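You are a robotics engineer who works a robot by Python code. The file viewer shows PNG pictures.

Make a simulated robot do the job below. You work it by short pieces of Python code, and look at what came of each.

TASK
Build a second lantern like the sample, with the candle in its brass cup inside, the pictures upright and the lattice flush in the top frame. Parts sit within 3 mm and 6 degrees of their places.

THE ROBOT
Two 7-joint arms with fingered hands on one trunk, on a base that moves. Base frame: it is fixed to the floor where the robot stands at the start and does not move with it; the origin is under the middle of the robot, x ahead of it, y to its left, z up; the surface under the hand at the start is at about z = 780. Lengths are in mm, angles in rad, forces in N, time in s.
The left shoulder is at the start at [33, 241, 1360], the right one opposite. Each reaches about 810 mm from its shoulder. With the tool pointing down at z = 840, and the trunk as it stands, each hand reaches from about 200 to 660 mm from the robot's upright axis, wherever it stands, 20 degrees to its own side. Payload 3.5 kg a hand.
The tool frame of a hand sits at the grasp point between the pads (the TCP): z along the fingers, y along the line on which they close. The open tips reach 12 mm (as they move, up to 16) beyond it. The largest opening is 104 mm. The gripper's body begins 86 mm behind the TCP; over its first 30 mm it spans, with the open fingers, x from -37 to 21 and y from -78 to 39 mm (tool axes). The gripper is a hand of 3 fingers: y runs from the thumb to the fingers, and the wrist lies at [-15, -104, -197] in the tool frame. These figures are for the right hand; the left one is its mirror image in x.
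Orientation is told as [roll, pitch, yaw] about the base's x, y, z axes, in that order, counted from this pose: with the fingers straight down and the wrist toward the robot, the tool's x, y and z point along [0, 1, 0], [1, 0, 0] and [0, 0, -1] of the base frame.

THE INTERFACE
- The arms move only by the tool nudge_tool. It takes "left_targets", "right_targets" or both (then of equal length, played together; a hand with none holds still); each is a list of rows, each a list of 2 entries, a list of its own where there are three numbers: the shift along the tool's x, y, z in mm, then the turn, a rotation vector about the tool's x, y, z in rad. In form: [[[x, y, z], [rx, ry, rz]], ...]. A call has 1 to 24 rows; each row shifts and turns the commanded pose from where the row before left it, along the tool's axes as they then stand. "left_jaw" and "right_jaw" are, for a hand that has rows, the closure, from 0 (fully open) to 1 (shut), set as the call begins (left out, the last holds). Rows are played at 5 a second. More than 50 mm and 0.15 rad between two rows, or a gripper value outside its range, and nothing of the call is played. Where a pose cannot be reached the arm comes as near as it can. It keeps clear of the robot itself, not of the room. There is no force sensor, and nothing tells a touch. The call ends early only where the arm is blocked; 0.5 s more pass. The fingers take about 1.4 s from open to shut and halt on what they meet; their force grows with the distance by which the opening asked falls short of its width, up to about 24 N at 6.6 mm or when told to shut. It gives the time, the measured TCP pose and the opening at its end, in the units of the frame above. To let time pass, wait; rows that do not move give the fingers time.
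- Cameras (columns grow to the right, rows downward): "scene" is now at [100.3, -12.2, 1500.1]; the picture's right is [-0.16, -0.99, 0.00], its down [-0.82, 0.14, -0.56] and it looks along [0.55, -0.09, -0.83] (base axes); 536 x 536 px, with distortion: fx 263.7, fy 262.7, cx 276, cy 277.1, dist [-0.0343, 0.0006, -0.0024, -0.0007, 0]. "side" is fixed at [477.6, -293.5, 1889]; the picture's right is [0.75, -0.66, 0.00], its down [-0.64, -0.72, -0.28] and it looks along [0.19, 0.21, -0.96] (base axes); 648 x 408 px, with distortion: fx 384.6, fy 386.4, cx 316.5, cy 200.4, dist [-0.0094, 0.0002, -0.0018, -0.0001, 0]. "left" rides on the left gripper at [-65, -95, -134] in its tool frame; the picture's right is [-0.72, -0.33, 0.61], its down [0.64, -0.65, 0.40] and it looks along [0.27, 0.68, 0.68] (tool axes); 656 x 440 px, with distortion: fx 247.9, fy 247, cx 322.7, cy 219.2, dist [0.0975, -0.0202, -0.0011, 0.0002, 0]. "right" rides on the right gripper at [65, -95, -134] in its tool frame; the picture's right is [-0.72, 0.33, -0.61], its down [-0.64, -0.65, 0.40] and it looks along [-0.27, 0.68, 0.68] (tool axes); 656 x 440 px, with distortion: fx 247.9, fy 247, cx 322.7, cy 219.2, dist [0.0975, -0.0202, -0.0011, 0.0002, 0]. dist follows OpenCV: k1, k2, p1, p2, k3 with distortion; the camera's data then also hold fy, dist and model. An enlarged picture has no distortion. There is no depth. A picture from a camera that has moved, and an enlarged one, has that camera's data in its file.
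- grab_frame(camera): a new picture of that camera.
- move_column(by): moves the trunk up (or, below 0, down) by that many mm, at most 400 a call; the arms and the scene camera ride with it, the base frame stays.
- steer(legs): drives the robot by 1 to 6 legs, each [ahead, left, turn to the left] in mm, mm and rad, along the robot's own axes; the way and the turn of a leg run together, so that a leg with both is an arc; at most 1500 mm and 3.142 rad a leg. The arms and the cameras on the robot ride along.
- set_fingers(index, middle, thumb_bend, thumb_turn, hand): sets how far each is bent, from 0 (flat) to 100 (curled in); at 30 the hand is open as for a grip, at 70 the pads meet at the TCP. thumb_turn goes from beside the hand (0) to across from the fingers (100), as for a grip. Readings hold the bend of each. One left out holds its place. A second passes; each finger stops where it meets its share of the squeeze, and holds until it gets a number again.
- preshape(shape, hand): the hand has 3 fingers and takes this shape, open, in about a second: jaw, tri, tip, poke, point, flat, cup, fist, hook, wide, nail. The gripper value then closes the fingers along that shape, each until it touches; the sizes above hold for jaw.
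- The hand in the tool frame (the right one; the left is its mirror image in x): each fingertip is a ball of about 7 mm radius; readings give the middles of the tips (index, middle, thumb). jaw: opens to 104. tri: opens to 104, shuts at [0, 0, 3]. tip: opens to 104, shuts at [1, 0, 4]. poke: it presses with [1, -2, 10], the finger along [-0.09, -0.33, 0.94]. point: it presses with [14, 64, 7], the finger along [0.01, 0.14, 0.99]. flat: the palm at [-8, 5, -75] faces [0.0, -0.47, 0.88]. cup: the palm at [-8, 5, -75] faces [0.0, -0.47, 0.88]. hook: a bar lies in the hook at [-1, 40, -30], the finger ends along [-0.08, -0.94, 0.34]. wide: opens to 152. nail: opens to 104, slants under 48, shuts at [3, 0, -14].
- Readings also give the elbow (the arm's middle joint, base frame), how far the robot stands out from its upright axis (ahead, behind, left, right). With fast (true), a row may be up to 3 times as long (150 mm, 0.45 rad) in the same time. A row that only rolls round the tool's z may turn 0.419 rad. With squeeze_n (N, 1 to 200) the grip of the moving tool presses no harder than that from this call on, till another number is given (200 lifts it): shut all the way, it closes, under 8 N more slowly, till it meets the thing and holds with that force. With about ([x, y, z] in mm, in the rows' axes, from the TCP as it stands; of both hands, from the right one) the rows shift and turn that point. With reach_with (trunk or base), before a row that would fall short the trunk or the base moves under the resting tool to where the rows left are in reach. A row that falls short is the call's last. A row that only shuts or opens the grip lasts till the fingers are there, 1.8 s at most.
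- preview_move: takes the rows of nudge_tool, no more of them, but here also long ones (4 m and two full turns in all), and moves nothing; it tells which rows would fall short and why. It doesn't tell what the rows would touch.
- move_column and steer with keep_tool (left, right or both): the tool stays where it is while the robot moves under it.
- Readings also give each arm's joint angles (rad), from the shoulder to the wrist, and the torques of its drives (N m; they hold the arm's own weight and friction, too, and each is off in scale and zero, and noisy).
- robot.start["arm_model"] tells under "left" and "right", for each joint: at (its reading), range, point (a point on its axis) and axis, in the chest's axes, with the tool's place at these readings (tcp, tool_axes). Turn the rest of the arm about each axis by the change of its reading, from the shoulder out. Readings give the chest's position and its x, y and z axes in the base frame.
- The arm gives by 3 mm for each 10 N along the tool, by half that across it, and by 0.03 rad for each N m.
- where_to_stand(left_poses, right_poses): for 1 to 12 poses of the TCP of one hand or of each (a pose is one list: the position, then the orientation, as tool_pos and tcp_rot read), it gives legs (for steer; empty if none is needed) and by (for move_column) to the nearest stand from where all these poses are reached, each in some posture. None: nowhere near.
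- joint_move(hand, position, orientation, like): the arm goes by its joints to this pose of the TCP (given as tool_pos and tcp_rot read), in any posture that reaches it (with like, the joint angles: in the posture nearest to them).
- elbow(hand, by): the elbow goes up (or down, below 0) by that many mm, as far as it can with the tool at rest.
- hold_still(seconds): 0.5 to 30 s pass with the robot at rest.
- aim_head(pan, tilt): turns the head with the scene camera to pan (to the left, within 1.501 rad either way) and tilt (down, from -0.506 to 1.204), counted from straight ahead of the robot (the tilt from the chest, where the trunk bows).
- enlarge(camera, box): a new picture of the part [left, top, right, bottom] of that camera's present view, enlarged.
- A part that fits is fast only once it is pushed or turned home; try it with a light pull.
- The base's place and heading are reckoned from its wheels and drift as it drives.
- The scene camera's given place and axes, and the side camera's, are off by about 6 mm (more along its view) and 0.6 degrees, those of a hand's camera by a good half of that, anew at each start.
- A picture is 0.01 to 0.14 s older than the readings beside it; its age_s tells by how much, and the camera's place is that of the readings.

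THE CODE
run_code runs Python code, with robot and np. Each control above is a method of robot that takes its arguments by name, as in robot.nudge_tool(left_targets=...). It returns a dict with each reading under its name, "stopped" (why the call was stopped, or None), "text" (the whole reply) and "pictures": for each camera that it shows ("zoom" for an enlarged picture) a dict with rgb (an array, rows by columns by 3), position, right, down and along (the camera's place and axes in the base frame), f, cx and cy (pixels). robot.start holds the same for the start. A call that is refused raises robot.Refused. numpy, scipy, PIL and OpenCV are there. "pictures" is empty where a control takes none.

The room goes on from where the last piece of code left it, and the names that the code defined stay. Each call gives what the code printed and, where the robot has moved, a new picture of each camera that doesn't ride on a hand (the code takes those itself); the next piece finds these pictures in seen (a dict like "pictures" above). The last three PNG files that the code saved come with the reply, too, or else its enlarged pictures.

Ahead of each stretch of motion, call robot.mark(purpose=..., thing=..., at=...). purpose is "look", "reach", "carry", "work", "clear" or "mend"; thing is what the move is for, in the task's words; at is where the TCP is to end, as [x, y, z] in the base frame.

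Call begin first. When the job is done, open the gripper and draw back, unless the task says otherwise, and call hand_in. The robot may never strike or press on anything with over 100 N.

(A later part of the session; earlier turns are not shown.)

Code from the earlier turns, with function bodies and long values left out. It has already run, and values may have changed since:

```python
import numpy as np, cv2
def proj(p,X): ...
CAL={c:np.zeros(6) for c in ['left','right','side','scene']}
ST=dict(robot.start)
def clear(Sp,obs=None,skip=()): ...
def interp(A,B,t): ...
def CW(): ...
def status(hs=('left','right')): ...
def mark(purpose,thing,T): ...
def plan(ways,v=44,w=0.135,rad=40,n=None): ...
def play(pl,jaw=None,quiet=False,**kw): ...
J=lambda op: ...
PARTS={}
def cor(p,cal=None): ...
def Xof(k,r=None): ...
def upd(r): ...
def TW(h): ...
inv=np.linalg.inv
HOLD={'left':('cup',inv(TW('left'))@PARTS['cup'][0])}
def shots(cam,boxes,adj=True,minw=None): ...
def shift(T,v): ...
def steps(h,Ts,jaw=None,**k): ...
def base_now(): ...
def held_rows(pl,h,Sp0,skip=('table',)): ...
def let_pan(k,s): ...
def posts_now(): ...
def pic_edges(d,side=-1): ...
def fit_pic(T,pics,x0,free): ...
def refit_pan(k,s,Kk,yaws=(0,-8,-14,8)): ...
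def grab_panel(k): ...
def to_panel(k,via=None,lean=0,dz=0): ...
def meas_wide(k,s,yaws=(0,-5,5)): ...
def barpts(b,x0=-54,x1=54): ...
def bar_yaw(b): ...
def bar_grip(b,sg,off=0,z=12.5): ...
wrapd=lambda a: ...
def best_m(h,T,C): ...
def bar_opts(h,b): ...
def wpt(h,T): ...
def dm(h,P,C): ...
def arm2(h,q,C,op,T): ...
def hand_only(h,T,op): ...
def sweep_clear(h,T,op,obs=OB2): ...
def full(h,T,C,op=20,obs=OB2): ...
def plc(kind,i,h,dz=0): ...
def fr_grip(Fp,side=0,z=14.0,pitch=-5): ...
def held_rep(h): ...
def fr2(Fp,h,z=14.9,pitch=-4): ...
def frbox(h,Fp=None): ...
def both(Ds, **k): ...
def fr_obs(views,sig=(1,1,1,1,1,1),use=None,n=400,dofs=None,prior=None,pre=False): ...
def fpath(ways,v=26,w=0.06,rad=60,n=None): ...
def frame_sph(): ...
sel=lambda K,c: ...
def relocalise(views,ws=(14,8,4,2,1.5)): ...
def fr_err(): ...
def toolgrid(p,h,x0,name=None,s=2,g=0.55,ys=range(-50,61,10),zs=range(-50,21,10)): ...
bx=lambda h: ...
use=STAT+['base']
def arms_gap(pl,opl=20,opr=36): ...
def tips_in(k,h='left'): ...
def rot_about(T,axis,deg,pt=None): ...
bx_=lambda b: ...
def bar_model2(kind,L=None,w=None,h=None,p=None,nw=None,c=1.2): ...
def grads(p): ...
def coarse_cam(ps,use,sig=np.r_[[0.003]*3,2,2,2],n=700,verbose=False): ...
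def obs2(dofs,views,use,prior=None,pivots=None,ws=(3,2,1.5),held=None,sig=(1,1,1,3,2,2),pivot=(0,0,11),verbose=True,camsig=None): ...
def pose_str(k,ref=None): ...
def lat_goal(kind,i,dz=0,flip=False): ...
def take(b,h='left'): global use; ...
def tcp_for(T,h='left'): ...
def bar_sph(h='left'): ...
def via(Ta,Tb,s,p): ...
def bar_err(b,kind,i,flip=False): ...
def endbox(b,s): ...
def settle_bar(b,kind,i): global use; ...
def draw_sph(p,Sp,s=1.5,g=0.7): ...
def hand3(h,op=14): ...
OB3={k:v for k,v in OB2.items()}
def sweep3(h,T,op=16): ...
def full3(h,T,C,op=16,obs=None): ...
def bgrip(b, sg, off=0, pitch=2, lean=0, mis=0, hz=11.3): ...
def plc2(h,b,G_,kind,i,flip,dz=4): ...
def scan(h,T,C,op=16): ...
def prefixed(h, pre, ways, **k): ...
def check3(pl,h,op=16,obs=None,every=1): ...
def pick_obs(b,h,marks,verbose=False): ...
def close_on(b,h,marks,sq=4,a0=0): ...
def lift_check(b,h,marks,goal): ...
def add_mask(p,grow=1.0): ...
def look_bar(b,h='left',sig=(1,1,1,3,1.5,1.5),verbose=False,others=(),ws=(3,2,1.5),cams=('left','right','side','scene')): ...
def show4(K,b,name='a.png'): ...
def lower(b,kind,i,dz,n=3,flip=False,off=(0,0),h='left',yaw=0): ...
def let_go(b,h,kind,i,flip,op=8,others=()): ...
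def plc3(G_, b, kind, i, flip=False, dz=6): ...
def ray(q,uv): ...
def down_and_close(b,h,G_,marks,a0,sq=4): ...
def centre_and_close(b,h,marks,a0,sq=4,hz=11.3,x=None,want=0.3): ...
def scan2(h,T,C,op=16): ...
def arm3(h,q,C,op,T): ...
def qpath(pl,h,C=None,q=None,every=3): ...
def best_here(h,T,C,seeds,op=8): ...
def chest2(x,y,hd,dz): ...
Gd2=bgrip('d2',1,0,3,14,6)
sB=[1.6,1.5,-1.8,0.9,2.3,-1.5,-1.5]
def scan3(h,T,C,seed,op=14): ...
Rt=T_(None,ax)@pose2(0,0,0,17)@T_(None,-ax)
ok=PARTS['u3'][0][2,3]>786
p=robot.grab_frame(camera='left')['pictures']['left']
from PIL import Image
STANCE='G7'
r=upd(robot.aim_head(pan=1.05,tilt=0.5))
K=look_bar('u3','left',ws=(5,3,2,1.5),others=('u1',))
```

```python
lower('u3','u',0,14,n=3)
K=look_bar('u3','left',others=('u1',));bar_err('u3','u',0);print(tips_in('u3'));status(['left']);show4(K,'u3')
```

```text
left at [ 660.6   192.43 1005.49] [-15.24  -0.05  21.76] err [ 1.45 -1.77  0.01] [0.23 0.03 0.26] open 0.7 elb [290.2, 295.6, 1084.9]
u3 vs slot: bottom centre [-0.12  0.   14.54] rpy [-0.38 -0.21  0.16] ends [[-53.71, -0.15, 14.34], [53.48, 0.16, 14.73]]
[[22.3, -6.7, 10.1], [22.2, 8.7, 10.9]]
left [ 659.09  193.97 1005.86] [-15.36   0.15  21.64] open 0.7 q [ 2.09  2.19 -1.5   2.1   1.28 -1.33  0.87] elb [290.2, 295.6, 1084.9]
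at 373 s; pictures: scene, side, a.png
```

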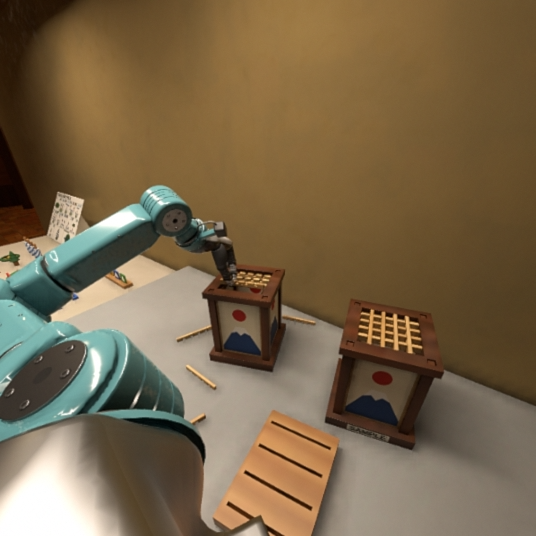

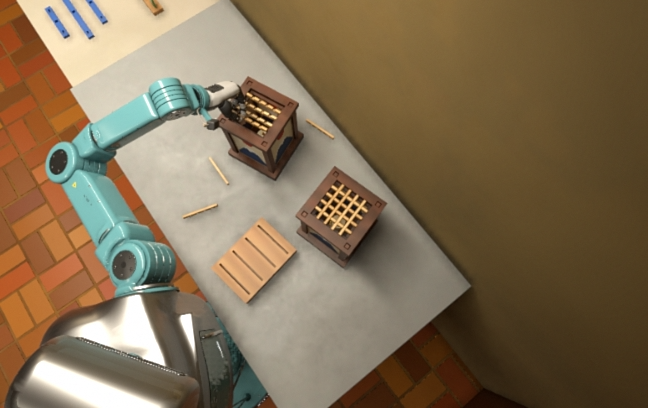

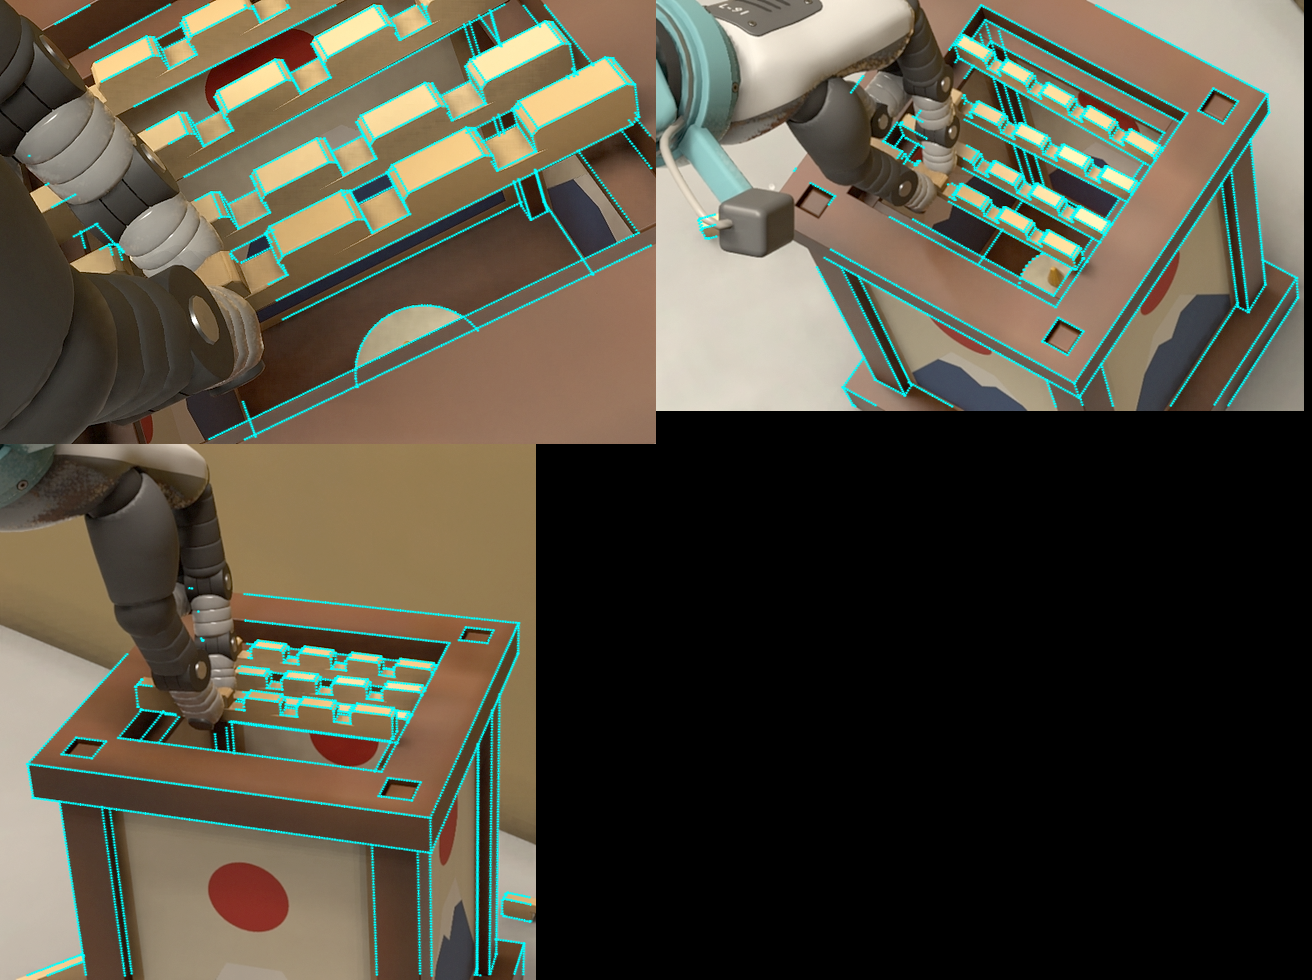

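```python
lower('u3','u',0,6.3,n=3)
K=look_bar('u3','left',others=('u1',));bar_err('u3','u',0);bar_err('u1','u',1);print(tips_in('u3'));show4(K,'u3')
```

```text
left at [660.21 193.24 995.49] [-15.59   0.29  21.36] err [ 1.02 -0.95 -2.05] [ 0.06 -0.24 -0.12] open 0.7 elb [285.8, 294.2, 1085.1]
u3 vs slot: bottom centre [-0.12 -0.62  6.35] rpy [-0.18  0.18 -0.17] ends [[-53.71, -0.46, 6.52], [53.48, -0.78, 6.18]]
u1 vs slot: bottom centre [-0.15  0.03  0.  ] rpy [0.   0.   0.06] ends [[-53.75, -0.03, 0.0], [53.44, 0.09, 0.0]]
[[22.4, -6.7, 10.0], [22.2, 8.7, 10.9]]
at 374 s; pictures: scene, side, a.png
```

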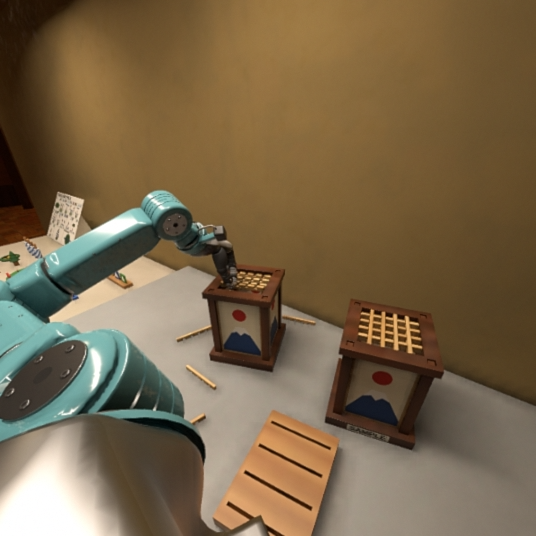

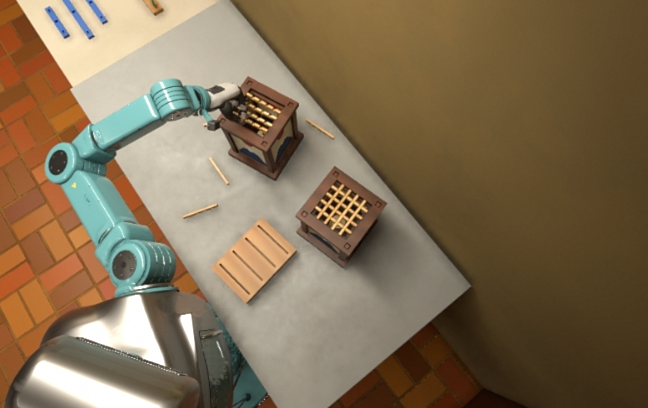

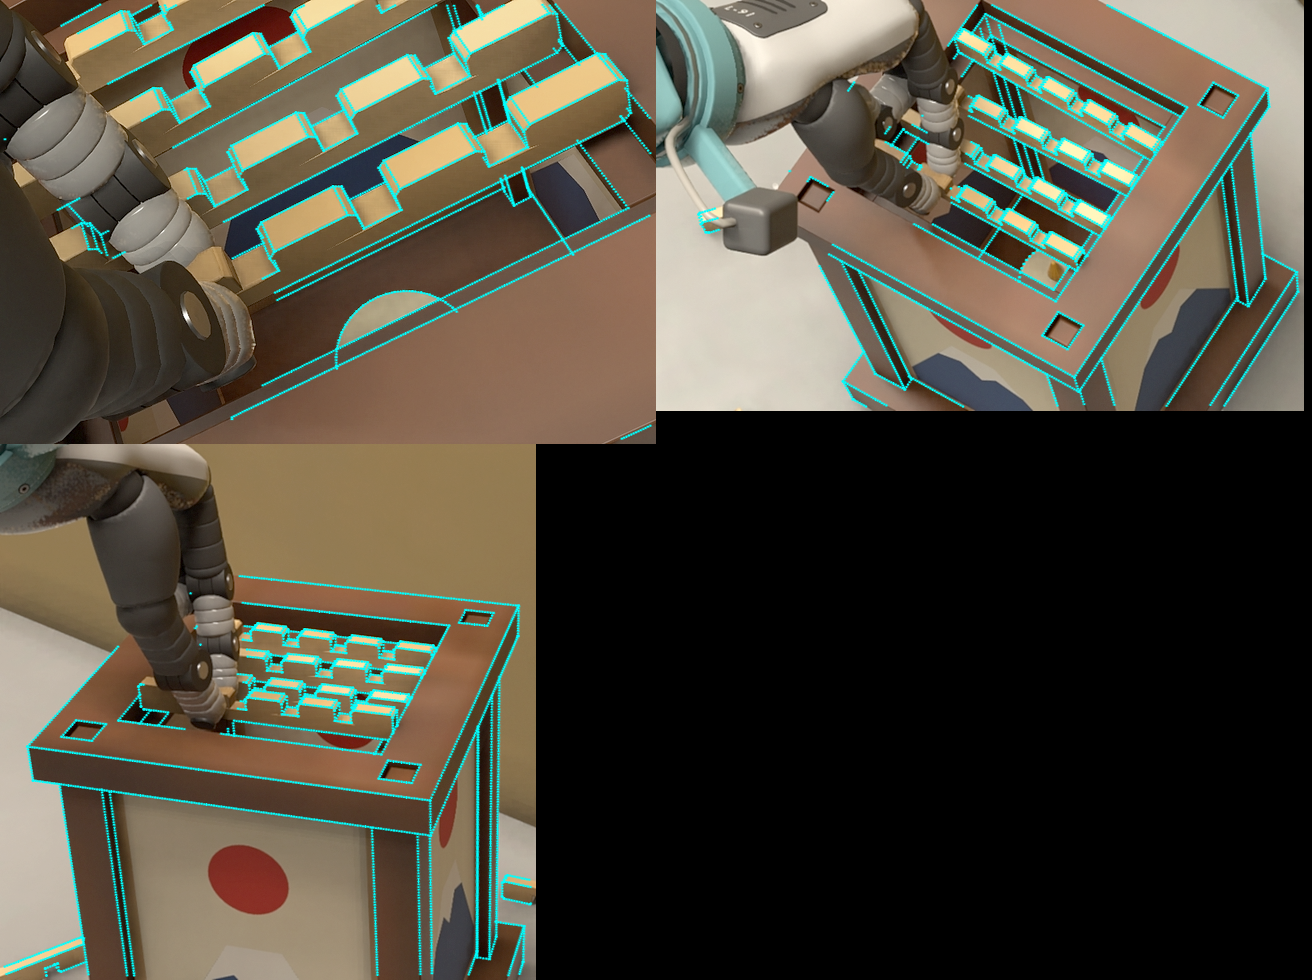

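```python
K=let_go('u3','left','u',0,False,op=8,others=('u1',));bar_err('u1','u',1);show4(K,'u3')
```

```text
[[-0.9, 11.3, 3.8], [9.3, -2.5, -48.6], [-0.2, -13.1, 4.0]] [66.0, 94.0, 68.0, 100.0] 5.2 375.8
u3 vs slot: bottom centre [-0.31 -0.65  0.18] rpy [-1.13  0.37 -0.09] ends [[-53.9, -0.57, 0.52], [53.29, -0.73, -0.17]]
[[22.4, -10.0, 16.1], [21.6, 14.4, 16.4]]
u1 vs slot: bottom centre [-0.15  0.03  0.  ] rpy [0.   0.   0.09] ends [[-53.74, -0.05, 0.0], [53.45, 0.12, 0.0]]
at 376 s; pictures: scene, side, a.png
```

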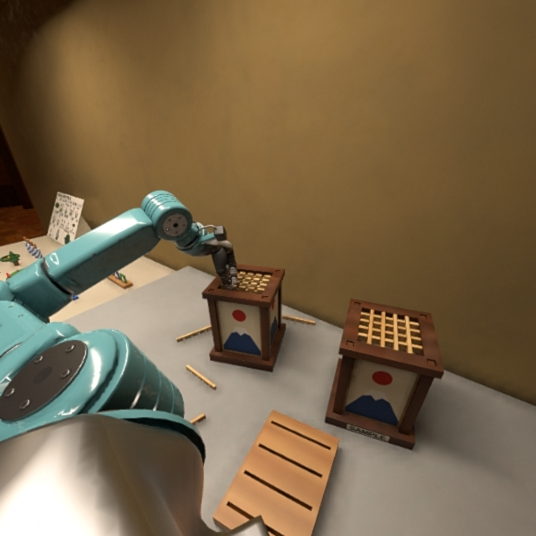

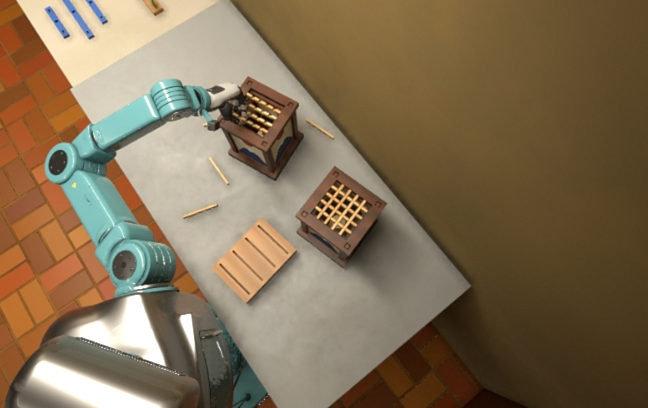

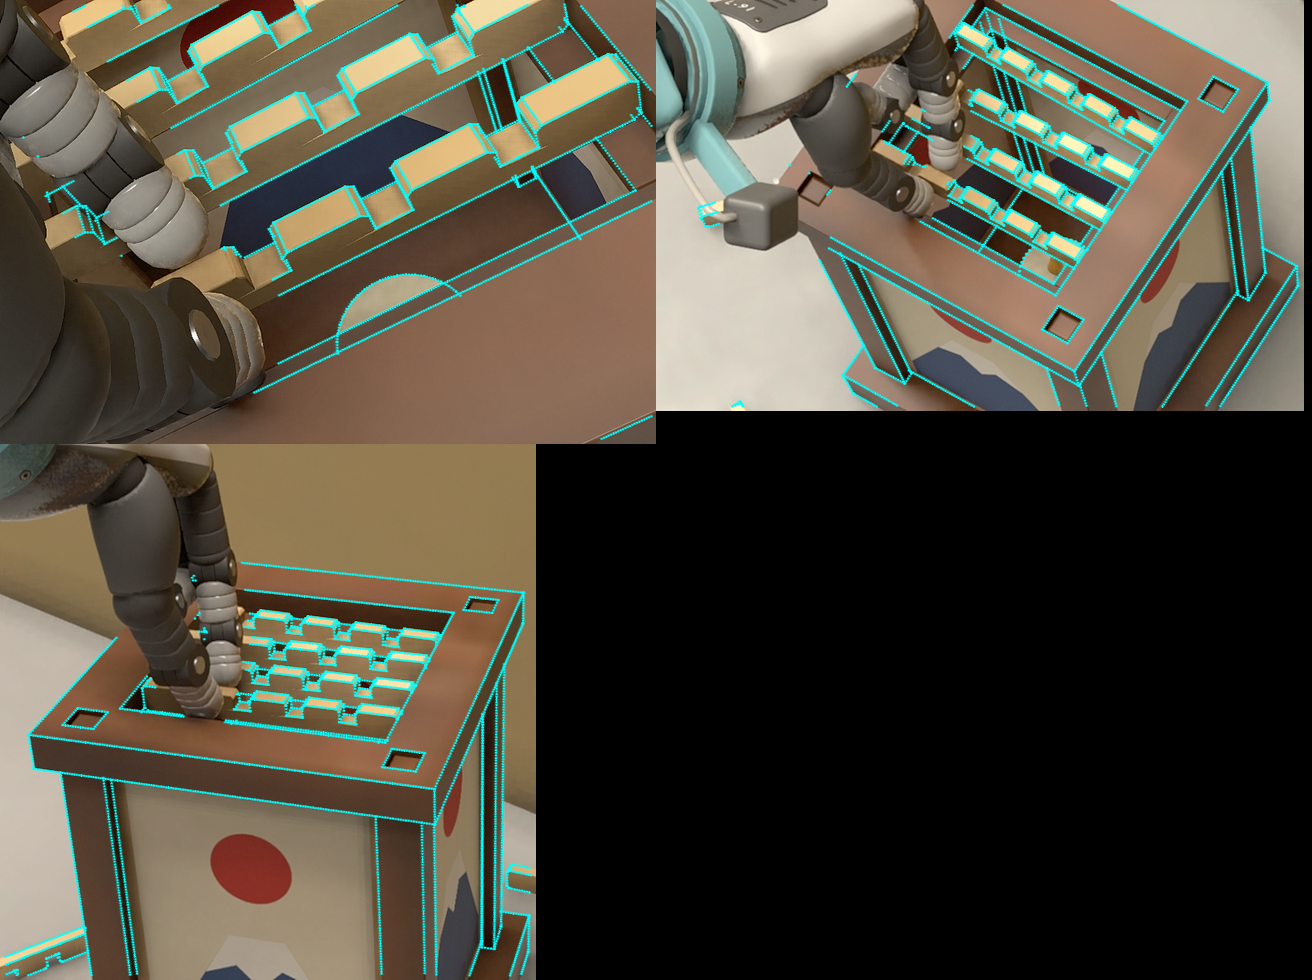

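```python
settle_bar('u3','u',0)
T0=TW('left');steps('left',[shift(T0,[0,0,z]) for z in (4,14,32,46)])
K=obs2({'u1':'xyc','u2':'xyc','u3':'xyc','u4':'xyc','frame':'xyc'},{'left':['frame','u3','u4'],'side':['frame'],'scene':['frame']},use,prior={'u1':1,'u2':1,'u3':1,'u4':1,'frame':0.3},verbose=False)
for b,i,fl in (('u3',0,0),('u1',1,0),('u4',2,1),('u2',3,0)): bar_err(b,'u',i,fl)
show4(K,'u3')
mark('reach','lattice bar',Gd2)
r=upd(robot.steer(legs=[[0,0,float(np.radians(-18))]]));print(r['stopped'],ST['robot x, y, heading'])
CAL['G8']=CAL[STANCE].copy();STANCE='G8'
r=upd(robot.aim_head(pan=1.15,tilt=0.55));status()
```

```text
left at [ 659.21  193.05 1042.89] [-15.47   0.29  21.36] err [-0.71 -1.39 -0.6 ] [ 0.22 -0.09 -0.03] open 5.2 elb [306.3, 296.2, 1093.4]
u3 vs slot: bottom centre [-0.28 -0.51  0.  ] rpy [0.   0.   0.14] ends [[-53.87, -0.64, 0.0], [53.32, -0.38, 0.0]]
u1 vs slot: bottom centre [-0.17  0.13  0.  ] rpy [0.   0.   0.04] ends [[-53.77, 0.09, 0.0], [53.42, 0.16, 0.0]]
u4 vs slot: bottom centre [ 0.02 -0.63  0.  ] rpy [0.   0.   1.37] ends [[-53.56, -1.92, 0.0], [53.6, 0.65, 0.0]]
u2 vs slot: bottom centre [ 0.37 -0.07  0.  ] rpy [ 0.    0.   -1.55] ends [[-53.21, 1.38, 0.0], [53.94, -1.51, 0.0]]
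None [96.9, -174.4, -0.82]
left [ 744.13   -3.49 1043.7 ] [-15.59   0.29   3.2 ] open 5.2 q [ 2.09  2.13 -1.37  2.06  1.35 -1.44  0.85] elb [440.1, 207.8, 1091.5]
right [ 152.01 -708.06  892.42] [ -0.01  -0.06 -50.77] open 8.0 q [ 0.46  1.3  -0.34  2.42  0.82 -1.35  0.98] elb [-191.2, -635.9, 1051.0]
at 380 s; pictures: scene, side, a.png
```

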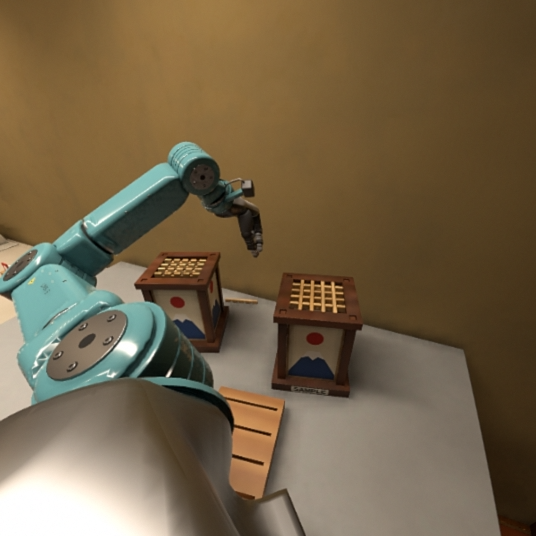

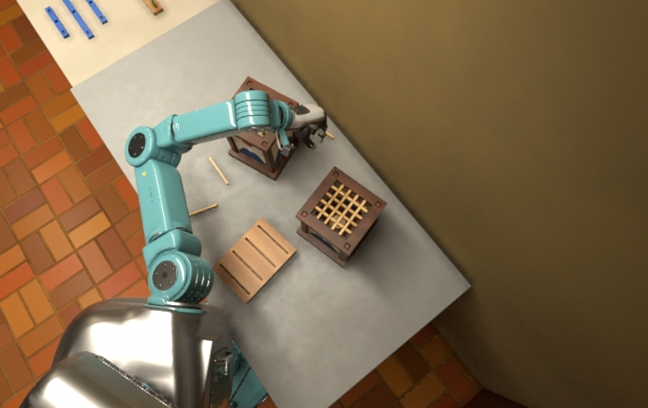

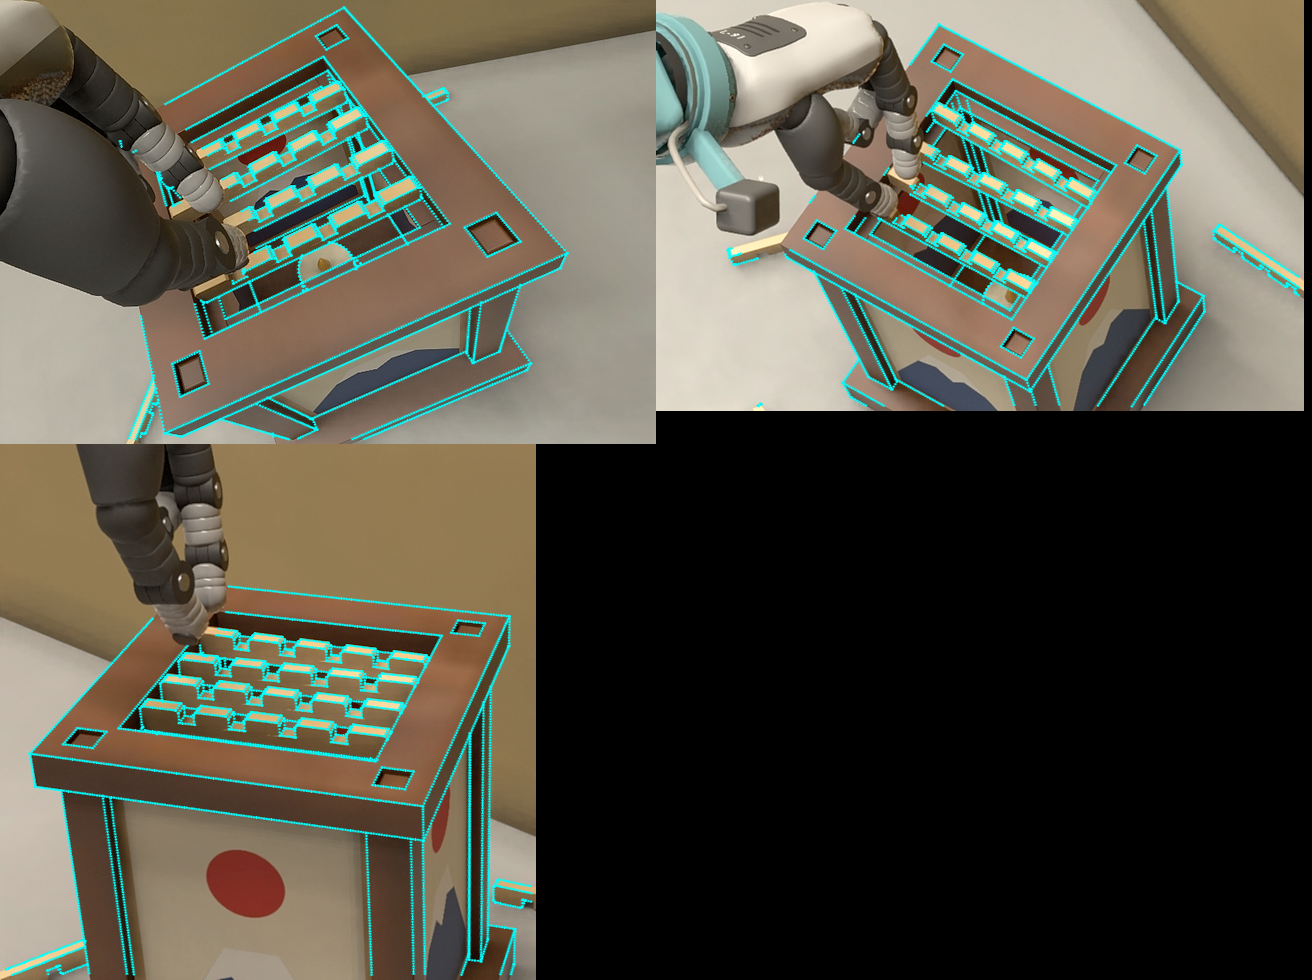

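```python
Ks=relocalise({'left':['frame','sample','base'],'scene':['frame','base','sample','rack']},ws=(14,8,4,2,1.5))
K=pick_obs('d2','left',['frame','sample','base']);print(pose_str('d2'))
Gd2=bgrip('d2',1,0,3,14,6);C=CW();print(C[:3,3],base_now()[:3,3])
print(scan3('left',Gd2,C,sB))
print(sweep3('left',Gd2,15))
T0=TW('left');Hv=shift(Gd2,[0,0,60]);w1=shift(Gd2,[-12,-10,215])
pl=plan({'left':[w1,Hv,Gd2]},v=40); check3(pl,'left',15); qpath(pl,'left'); print(OB3['wall']); show4(K,'d2')
```

```text
le:1176/1201(0.26) le:935/942(0.16) le:749/756(0.30)
  left adj [ 0.01  0.08 -0.06] [-0.03 -0.38 -1.19] sd [0.29 0.31 0.18 0.08 0.08 0.06]
  sc:1552/1589(0.32) sc:698/721(0.25) sc:884/889(0.19) sc:251/478(0.17)
  scene adj [-0.01  0.07 -0.  ] [-1.01  0.04 -0.71] sd [0.26 0.27 0.15 0.18 0.16 0.1 ]
left [ 0.02 -0.03 -0.18] [ 0.36 -0.37  2.48] sd [0.15 0.12 0.16]
right [-0.22  0.2  -0.07] [ 0.42 -1.97 -0.71] sd [0.16 0.16 0.17]
scene [-0.08 -0.29 -0.12] [ 0.42  7.93 -4.7 ] sd [0.18 0.19 0.2 ]
G8 [-0.01  0.   -0.73] [-2.68  2.97  0.05] rms [0.06 0.07 0.06 0.63 0.67 0.63]
TW [ 744.37   -2.02 1043.17] TR [ 743.55   -3.65 1043.71] tips [[91.6, -127.2, 260.8], [87.3, -151.2, 260.5]] closed [[90.5, -128.9, 260.5], [87.2, -149.1, 261.4]] [66.0, 93.0, 68.0, 100.0] 5.2
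d2 at [861.55 112.37 778.94] rpy [  0.     0.   -78.21]
[ 138.55 -220.77 1135.08] [  91.99 -172.75    0.07]
d486 1089:0.0/-7 1102:0.1/-1 1111:0.3/2 1118:0.4/5 1124:0.6/6 1129:0.8/8 1131:0.9/10 1136:0.9/11 1140:0.9/13 1145:0.9/14 1151:0.9/17 1158:0.8/19 1207:0.3/24 1163:0.8/21 1211:0.3/28 1211:0.4/30 1174:0.7/24 1181:0.7/27 1188:0.6/29
(13.1, 'wall', 13)
0 [ 755.    9. 1040.] m0.47 e0.0 elb [ 448.  204. 1102.] hand (73.7, 'sample', 0) arm (130.4, 'top', 16)
1 [ 776.   29. 1033.] m0.52 e0.0 elb [ 462.  199. 1114.] hand (85.5, 'top', 0) arm (127.5, 'top', 16)
2 [ 800.   53. 1025.] m0.49 e0.0 elb [ 481.  189. 1125.] hand (69.0, 'top', 0) arm (124.0, 'top', 16)
3 [ 824.   76. 1017.] m0.47 e0.0 elb [ 500.  177. 1133.] hand (49.5, 'wall', 13) arm (119.8, 'top', 16)
4 [847.  98. 998.] m0.49 e0.0 elb [ 517.  165. 1137.] hand (27.9, 'wall', 13) arm (115.1, 'wall', 0)
5 [854. 105. 961.] m0.60 e0.0 elb [ 519.  164. 1136.] hand (20.8, 'wall', 13) arm (105.6, 'wall', 0)
6 [857. 107. 922.] m0.72 e0.0 elb [ 520.  163. 1136.] hand (18.1, 'wall', 13) arm (97.2, 'top', 6)
7 [860. 110. 883.] m0.77 e0.0 elb [ 525.  159. 1134.] hand (15.3, 'wall', 13) arm (69.1, 'top', 5)
8 [862. 111. 844.] m0.81 e0.0 elb [ 533.  151. 1131.] hand (13.4, 'wall', 13) arm (40.4, 'top', 5)
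9 [862. 112. 811.] m0.76 e0.0 elb [ 543.  142. 1128.] hand (13.1, 'wall', 13) arm (17.9, 'top', 5)
10 [862. 112. 793.] m0.73 e0.0 elb [ 548.  136. 1125.] hand (13.1, 'wall', 13) arm (7.8, 'top', 5)
0 [ 755.    9. 1040.] [ 2.04  2.1  -1.36  2.01  1.32 -1.46  0.84] m0.47 e0.0 [ 448.  204. 1102.]
3 [ 824.   76. 1017.] [ 1.83  1.89 -1.33  1.69  1.06 -1.54  0.77] m0.47 e0.0 [ 500.  177. 1133.]
6 [857. 107. 922.] [ 1.68  1.82 -1.55  1.53  0.96 -1.28  0.89] m0.72 e0.0 [ 520.  163. 1136.]
9 [862. 112. 811.] [ 1.53  1.71 -1.81  1.4   0.94 -0.95  1.12] m0.76 e0.0 [ 543.  142. 1128.]
10 [862. 112. 793.] [ 1.49  1.68 -1.84  1.37  0.94 -0.9   1.17] m0.73 e0.0 [ 548.  136. 1125.]
(array([[  1.  ,   0.08,   0.  , 276.  ],
       [ -0.08,   1.  ,  -0.  ,   0.  ],
       [ -0.  ,   0.  ,   1.  ,   0.  ],
       [  0.  ,   0.  ,   0.  ,   1.  ]]), (635, 900, -2000, 2000, 0, 2500))
at 380 s; pictures: a.png
```

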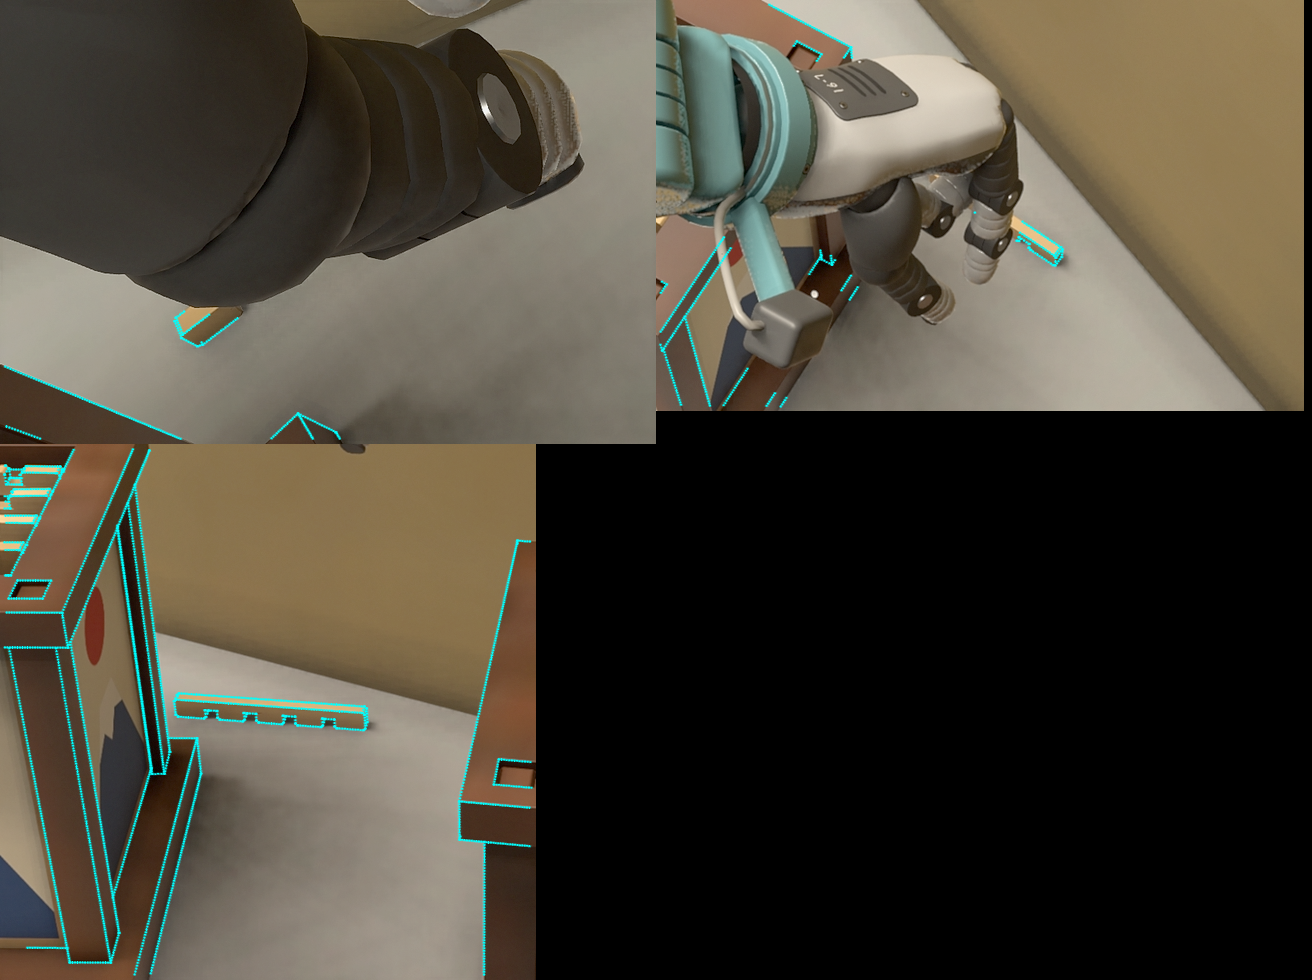

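```python
Hv=shift(Gd2,[-6,-1,75]);print(scan3('left',Hv,C,sB))
w1=shift(Gd2,[-22,-16,215])
pl=plan({'left':[w1,Hv]},v=40);check3(pl,'left',15,every=2)
mark('reach','lattice bar',Gd2)
play(pl,jaw={'left':J(15)},squeeze_n=13);status(['left'])
K=pick_obs('d2','left',['frame','sample','base']);print(pose_str('d2'));show4(K,'d2')
q=np.array(ST['left_joint angles']);A=arm3('left',q,CW(),15,TW('left'));nh=len(hand3('left'));print(clear(A[:nh],OB3),clear(A[nh:],OB3))
```

```text
d464 1033:0.1/2 1058:0.3/19 1080:0.3/35 1098:0.5/44 1113:0.6/50 1126:0.7/54 1138:0.8/57 1150:0.8/60 1156:0.8/63 1168:0.7/65 1181:0.7/64 1196:0.7/64 1266:0.2/68 1268:0.2/66 1269:0.2/64 1212:0.6/63 1271:0.2/62 1270:0.3/61 1266:0.3/61 1239:0.5/62 1247:0.5/62
0 [ 754.    8. 1040.] m0.46 e0.0 elb [ 448.  204. 1102.] hand (73.3, 'sample', 0) arm (130.6, 'top', 16)
2 [ 795.   50. 1025.] m0.48 e0.0 elb [ 479.  190. 1125.] hand (69.8, 'top', 0) arm (125.0, 'top', 16)
4 [838.  94. 996.] m0.48 e0.0 elb [ 513.  168. 1137.] hand (35.6, 'wall', 13) arm (117.2, 'top', 16)
6 [850. 105. 919.] m0.72 e0.0 elb [ 516.  166. 1136.] hand (24.4, 'wall', 13) arm (95.4, 'top', 6)
8 [856. 111. 868.] m0.77 e0.0 elb [ 524.  159. 1134.] hand (19.0, 'wall', 13) arm (57.9, 'top', 5)
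left at [857.09 109.89 869.59] [13.97  1.61 18.41] err [ 0.84 -0.87  1.15] [-0.    0.15  0.07] open 11.4 elb [525.0, 162.9, 1127.7]
left [857.09 109.89 869.59] [13.97  1.61 18.41] open 11.4 q [ 1.66  1.8  -1.7   1.5   0.95 -1.14  0.99] elb [525.0, 162.9, 1127.7]
TW [858.12 111.69 867.46] TR [857.09 109.89 869.59] tips [[-0.9, 11.1, 83.6], [1.3, -18.9, 84.9]] closed [[-1.8, 5.9, 84.6], [0.7, -14.4, 85.9]] [63.0, 93.0, 66.0, 100.0] 11.4
d2 at [861.34 112.49 778.94] rpy [  0.     0.   -78.28]
(17.2, 'wall', 13) (57.0, 'top', 5)
at 382 s; pictures: scene, side, a.png
```

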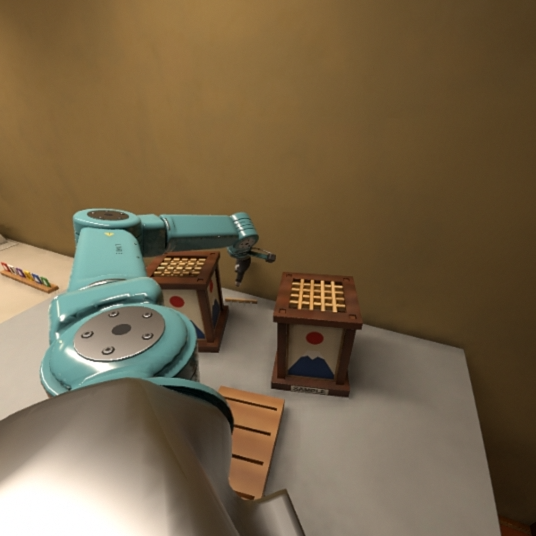

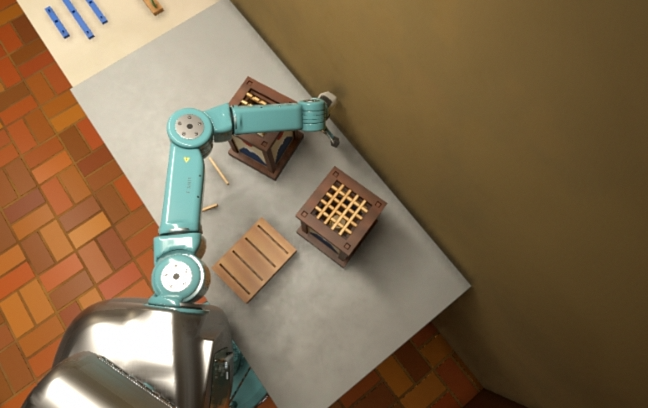

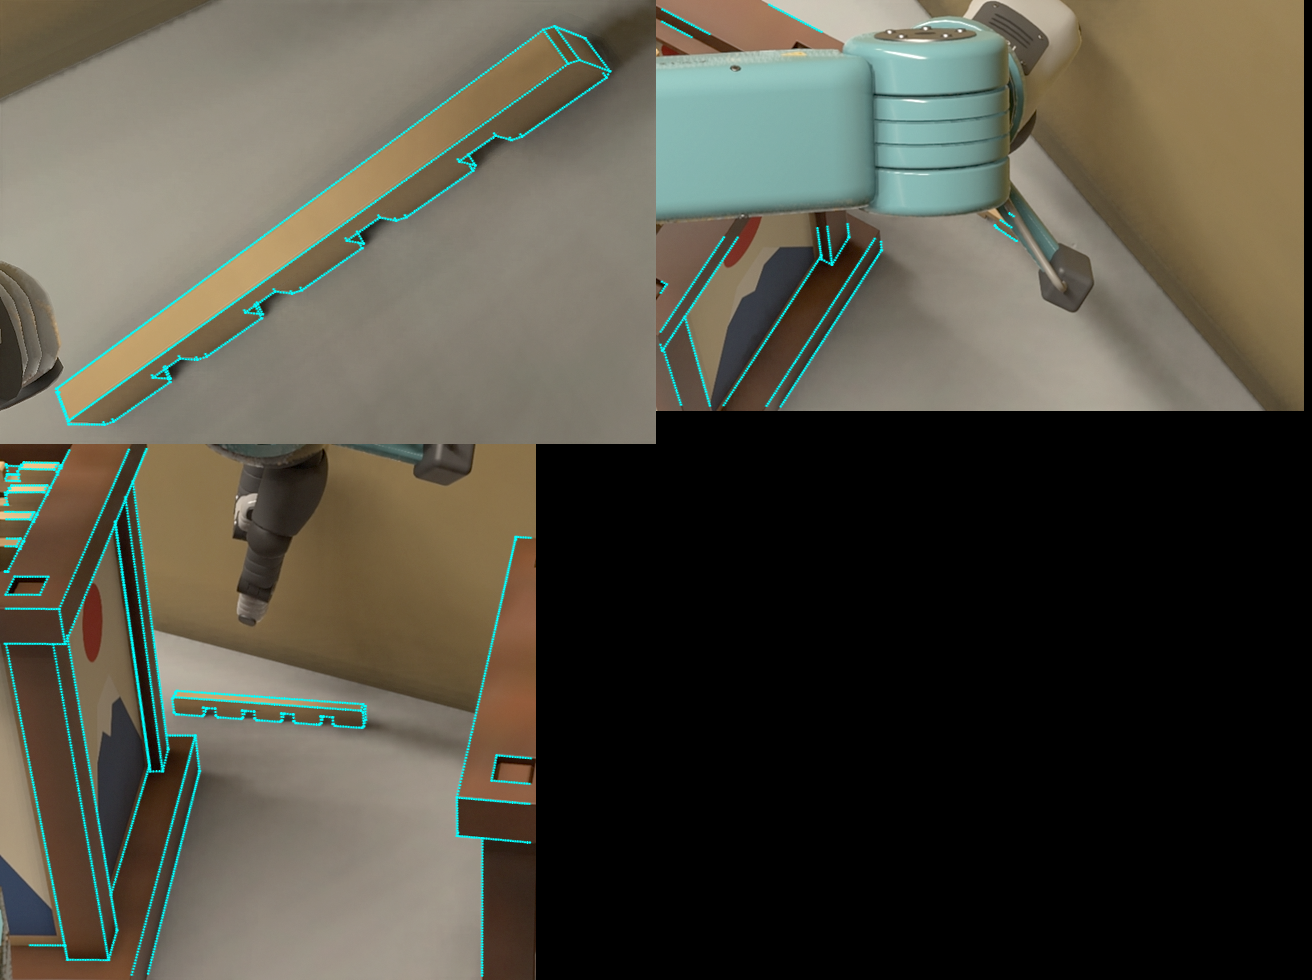

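```python
r=upd(robot.elbow(hand='left',by=70));print(r['stopped']);status(['left'])
K=pick_obs('d2','left',['frame','sample','base']);Gd2=bgrip('d2',1,0,3,14,6)
T0=TW('left');pl={'left':[T0]+[interp(T0,Gd2,s) for s in (0.3,0.6,0.85,1)]};check3(pl,'left',15);qpath(pl,'left',every=1)
```

```text
None
left [857.9  110.08 868.99] [13.92  1.44 18.24] open 11.4 q [ 0.61  1.87 -0.99  1.5   1.15 -0.89  1.15] elb [540.1, 138.2, 1195.3]
TW [858.8  111.41 867.22] TR [857.9  110.08 868.99] tips [[-0.3, 12.1, 83.4], [1.9, -17.9, 84.6]] closed [[-1.2, 6.9, 84.3], [1.3, -13.4, 85.7]] [63.0, 93.0, 66.0, 100.0] 11.4
0 [860. 112. 845.] m0.75 e0.0 elb [ 547.  132. 1181.] hand (15.6, 'wall', 13) arm (50.0, 'top', 3)
1 [861. 112. 823.] m0.80 e0.0 elb [ 553.  129. 1168.] hand (14.8, 'wall', 13) arm (34.2, 'top', 4)
2 [861. 112. 805.] m0.84 e0.0 elb [ 557.  127. 1156.] hand (14.1, 'wall', 13) arm (22.2, 'top', 4)
3 [862. 112. 793.] m0.86 e0.0 elb [ 559.  125. 1149.] hand (13.7, 'wall', 13) arm (14.7, 'top', 5)
0 [860. 112. 845.] [ 0.59  1.82 -1.01  1.47  1.1  -0.86  1.19] m0.75 e0.0 [ 547.  132. 1181.]
1 [861. 112. 823.] [ 0.58  1.77 -1.03  1.43  1.06 -0.84  1.22] m0.80 e0.0 [ 553.  129. 1168.]
2 [861. 112. 805.] [ 0.57  1.73 -1.05  1.4   1.03 -0.81  1.25] m0.84 e0.0 [ 557.  127. 1156.]
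3 [862. 112. 793.] [ 0.56  1.7  -1.05  1.38  1.01 -0.8   1.26] m0.86 e0.0 [ 559.  125. 1149.]
at 384 s; pictures: scene, side, 3070_zoom.png, 3072_zoom.png, 3074_zoom.png
```

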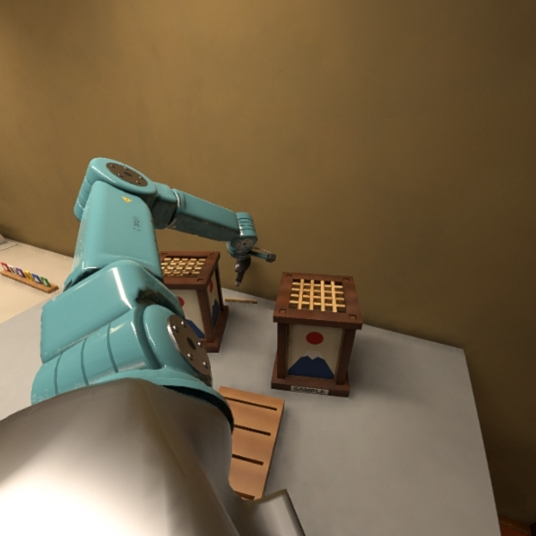

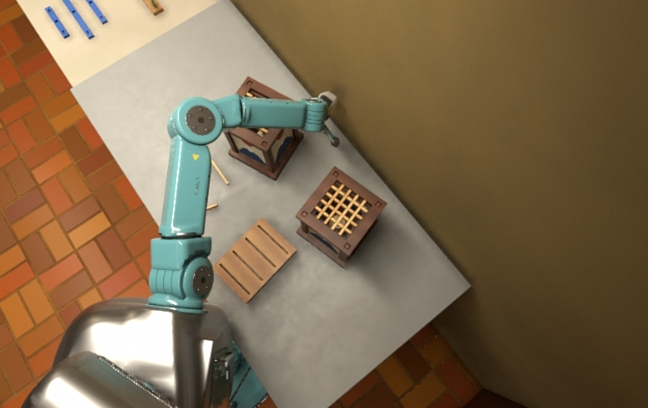

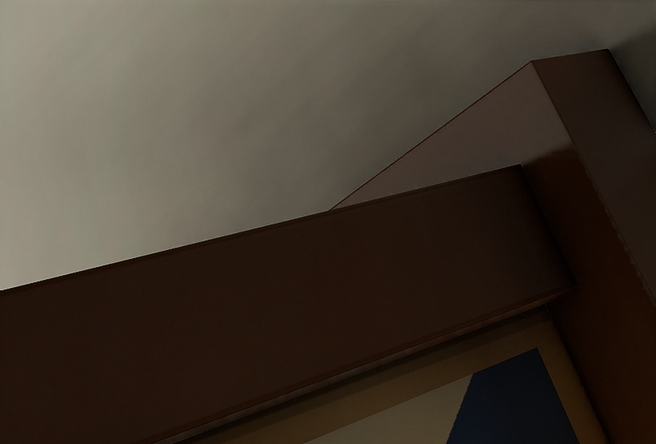

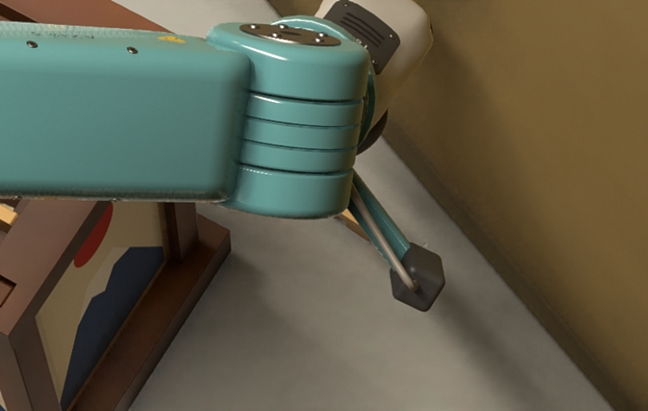

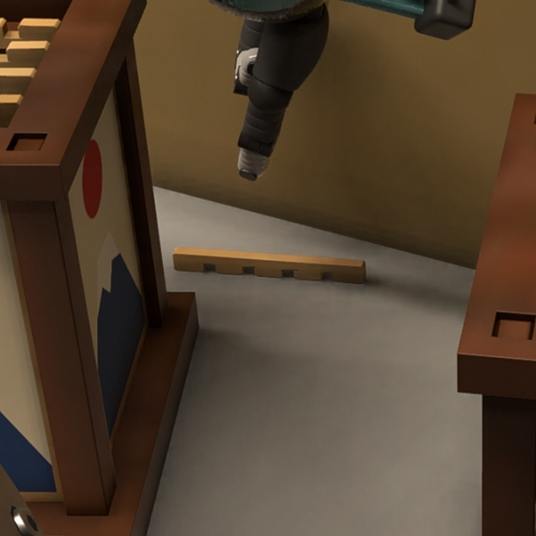

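```python
H2=shift(Gd2,[0,0,22]);steps('left',[interp(T0,H2,s) for s in (0.45,0.85,1)]);status(['left'])
K=pick_obs('d2','left',['frame','sample','base']);Gd2=bgrip('d2',1,0,3,14,6)
q=np.array(ST['left_joint angles']);A=arm3('left',q,CW(),15,TW('left'));print(clear(A[:nh],OB3),clear(A[nh:],OB3))
T0=TW('left');pl={'left':[T0]+[interp(T0,Gd2,s) for s in (0.5,1)]};check3(pl,'left',15)
Xs=A[nh:nh+8];print(Xs.round())
ps=shots('scene',[np.r_[Xs[:,:3],Xof('frame')]])+shots('side',[np.r_[Xs[:,:3],Xof('frame')]])
ims=[]
import cv2
for p in ps:
    im=np.ascontiguousarray(p['rgb']).copy();qq=cor(p)
    for s in Xs:
        uv=proj(qq,s[None,:3])[0];d=(s[:3]-qq['position'])@qq['along'];cv2.circle(im,(int(uv[0]),int(uv[1])),int(s[3]*qq['f']/d),(255,0,0),1)
    ims.append(im)
Image.fromarray(ims[0]).save('a.png');Image.fromarray(ims[1]).save('b.png')
```

```text
left at [859.18 109.16 817.29] [13.92  1.55 18.29] err [-2.49 -2.87  1.85] [-0.04  0.08 -0.04] open 11.4 elb [553.8, 128.8, 1167.0]
left [859.18 109.16 817.29] [13.92  1.55 18.29] open 11.4 q [ 0.58  1.76 -1.04  1.44  1.05 -0.83  1.24] elb [553.8, 128.8, 1167.0]
TW [859.81 111.99 814.91] TR [859.18 109.16 817.29] tips [[-0.6, 13.3, 31.1], [1.5, -16.7, 32.3]] closed [[-1.6, 8.1, 32.0], [0.9, -12.3, 33.4]] [63.0, 93.0, 66.0, 100.0] 11.4
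(15.6, 'wall', 13) (30.4, 'top', 4)
0 [861. 112. 804.] m0.83 e0.0 elb [ 557.  127. 1157.] hand (14.7, 'wall', 13) arm (21.7, 'top', 4)
1 [862. 112. 793.] m0.86 e0.0 elb [ 559.  125. 1149.] hand (13.8, 'wall', 13) arm (14.7, 'top', 5)
[[ 787.   54. 1024.   35.]
 [ 775.   47. 1014.   35.]
 [ 764.   40. 1004.   35.]
 [ 760.   55. 1026.   37.]
 [ 744.   63. 1038.   37.]
 [ 728.   71. 1050.   38.]
 [ 713.   79. 1063.   38.]
 [ 697.   87. 1075.   39.]]
at 385 s; pictures: scene, side, a.png, b.png
```

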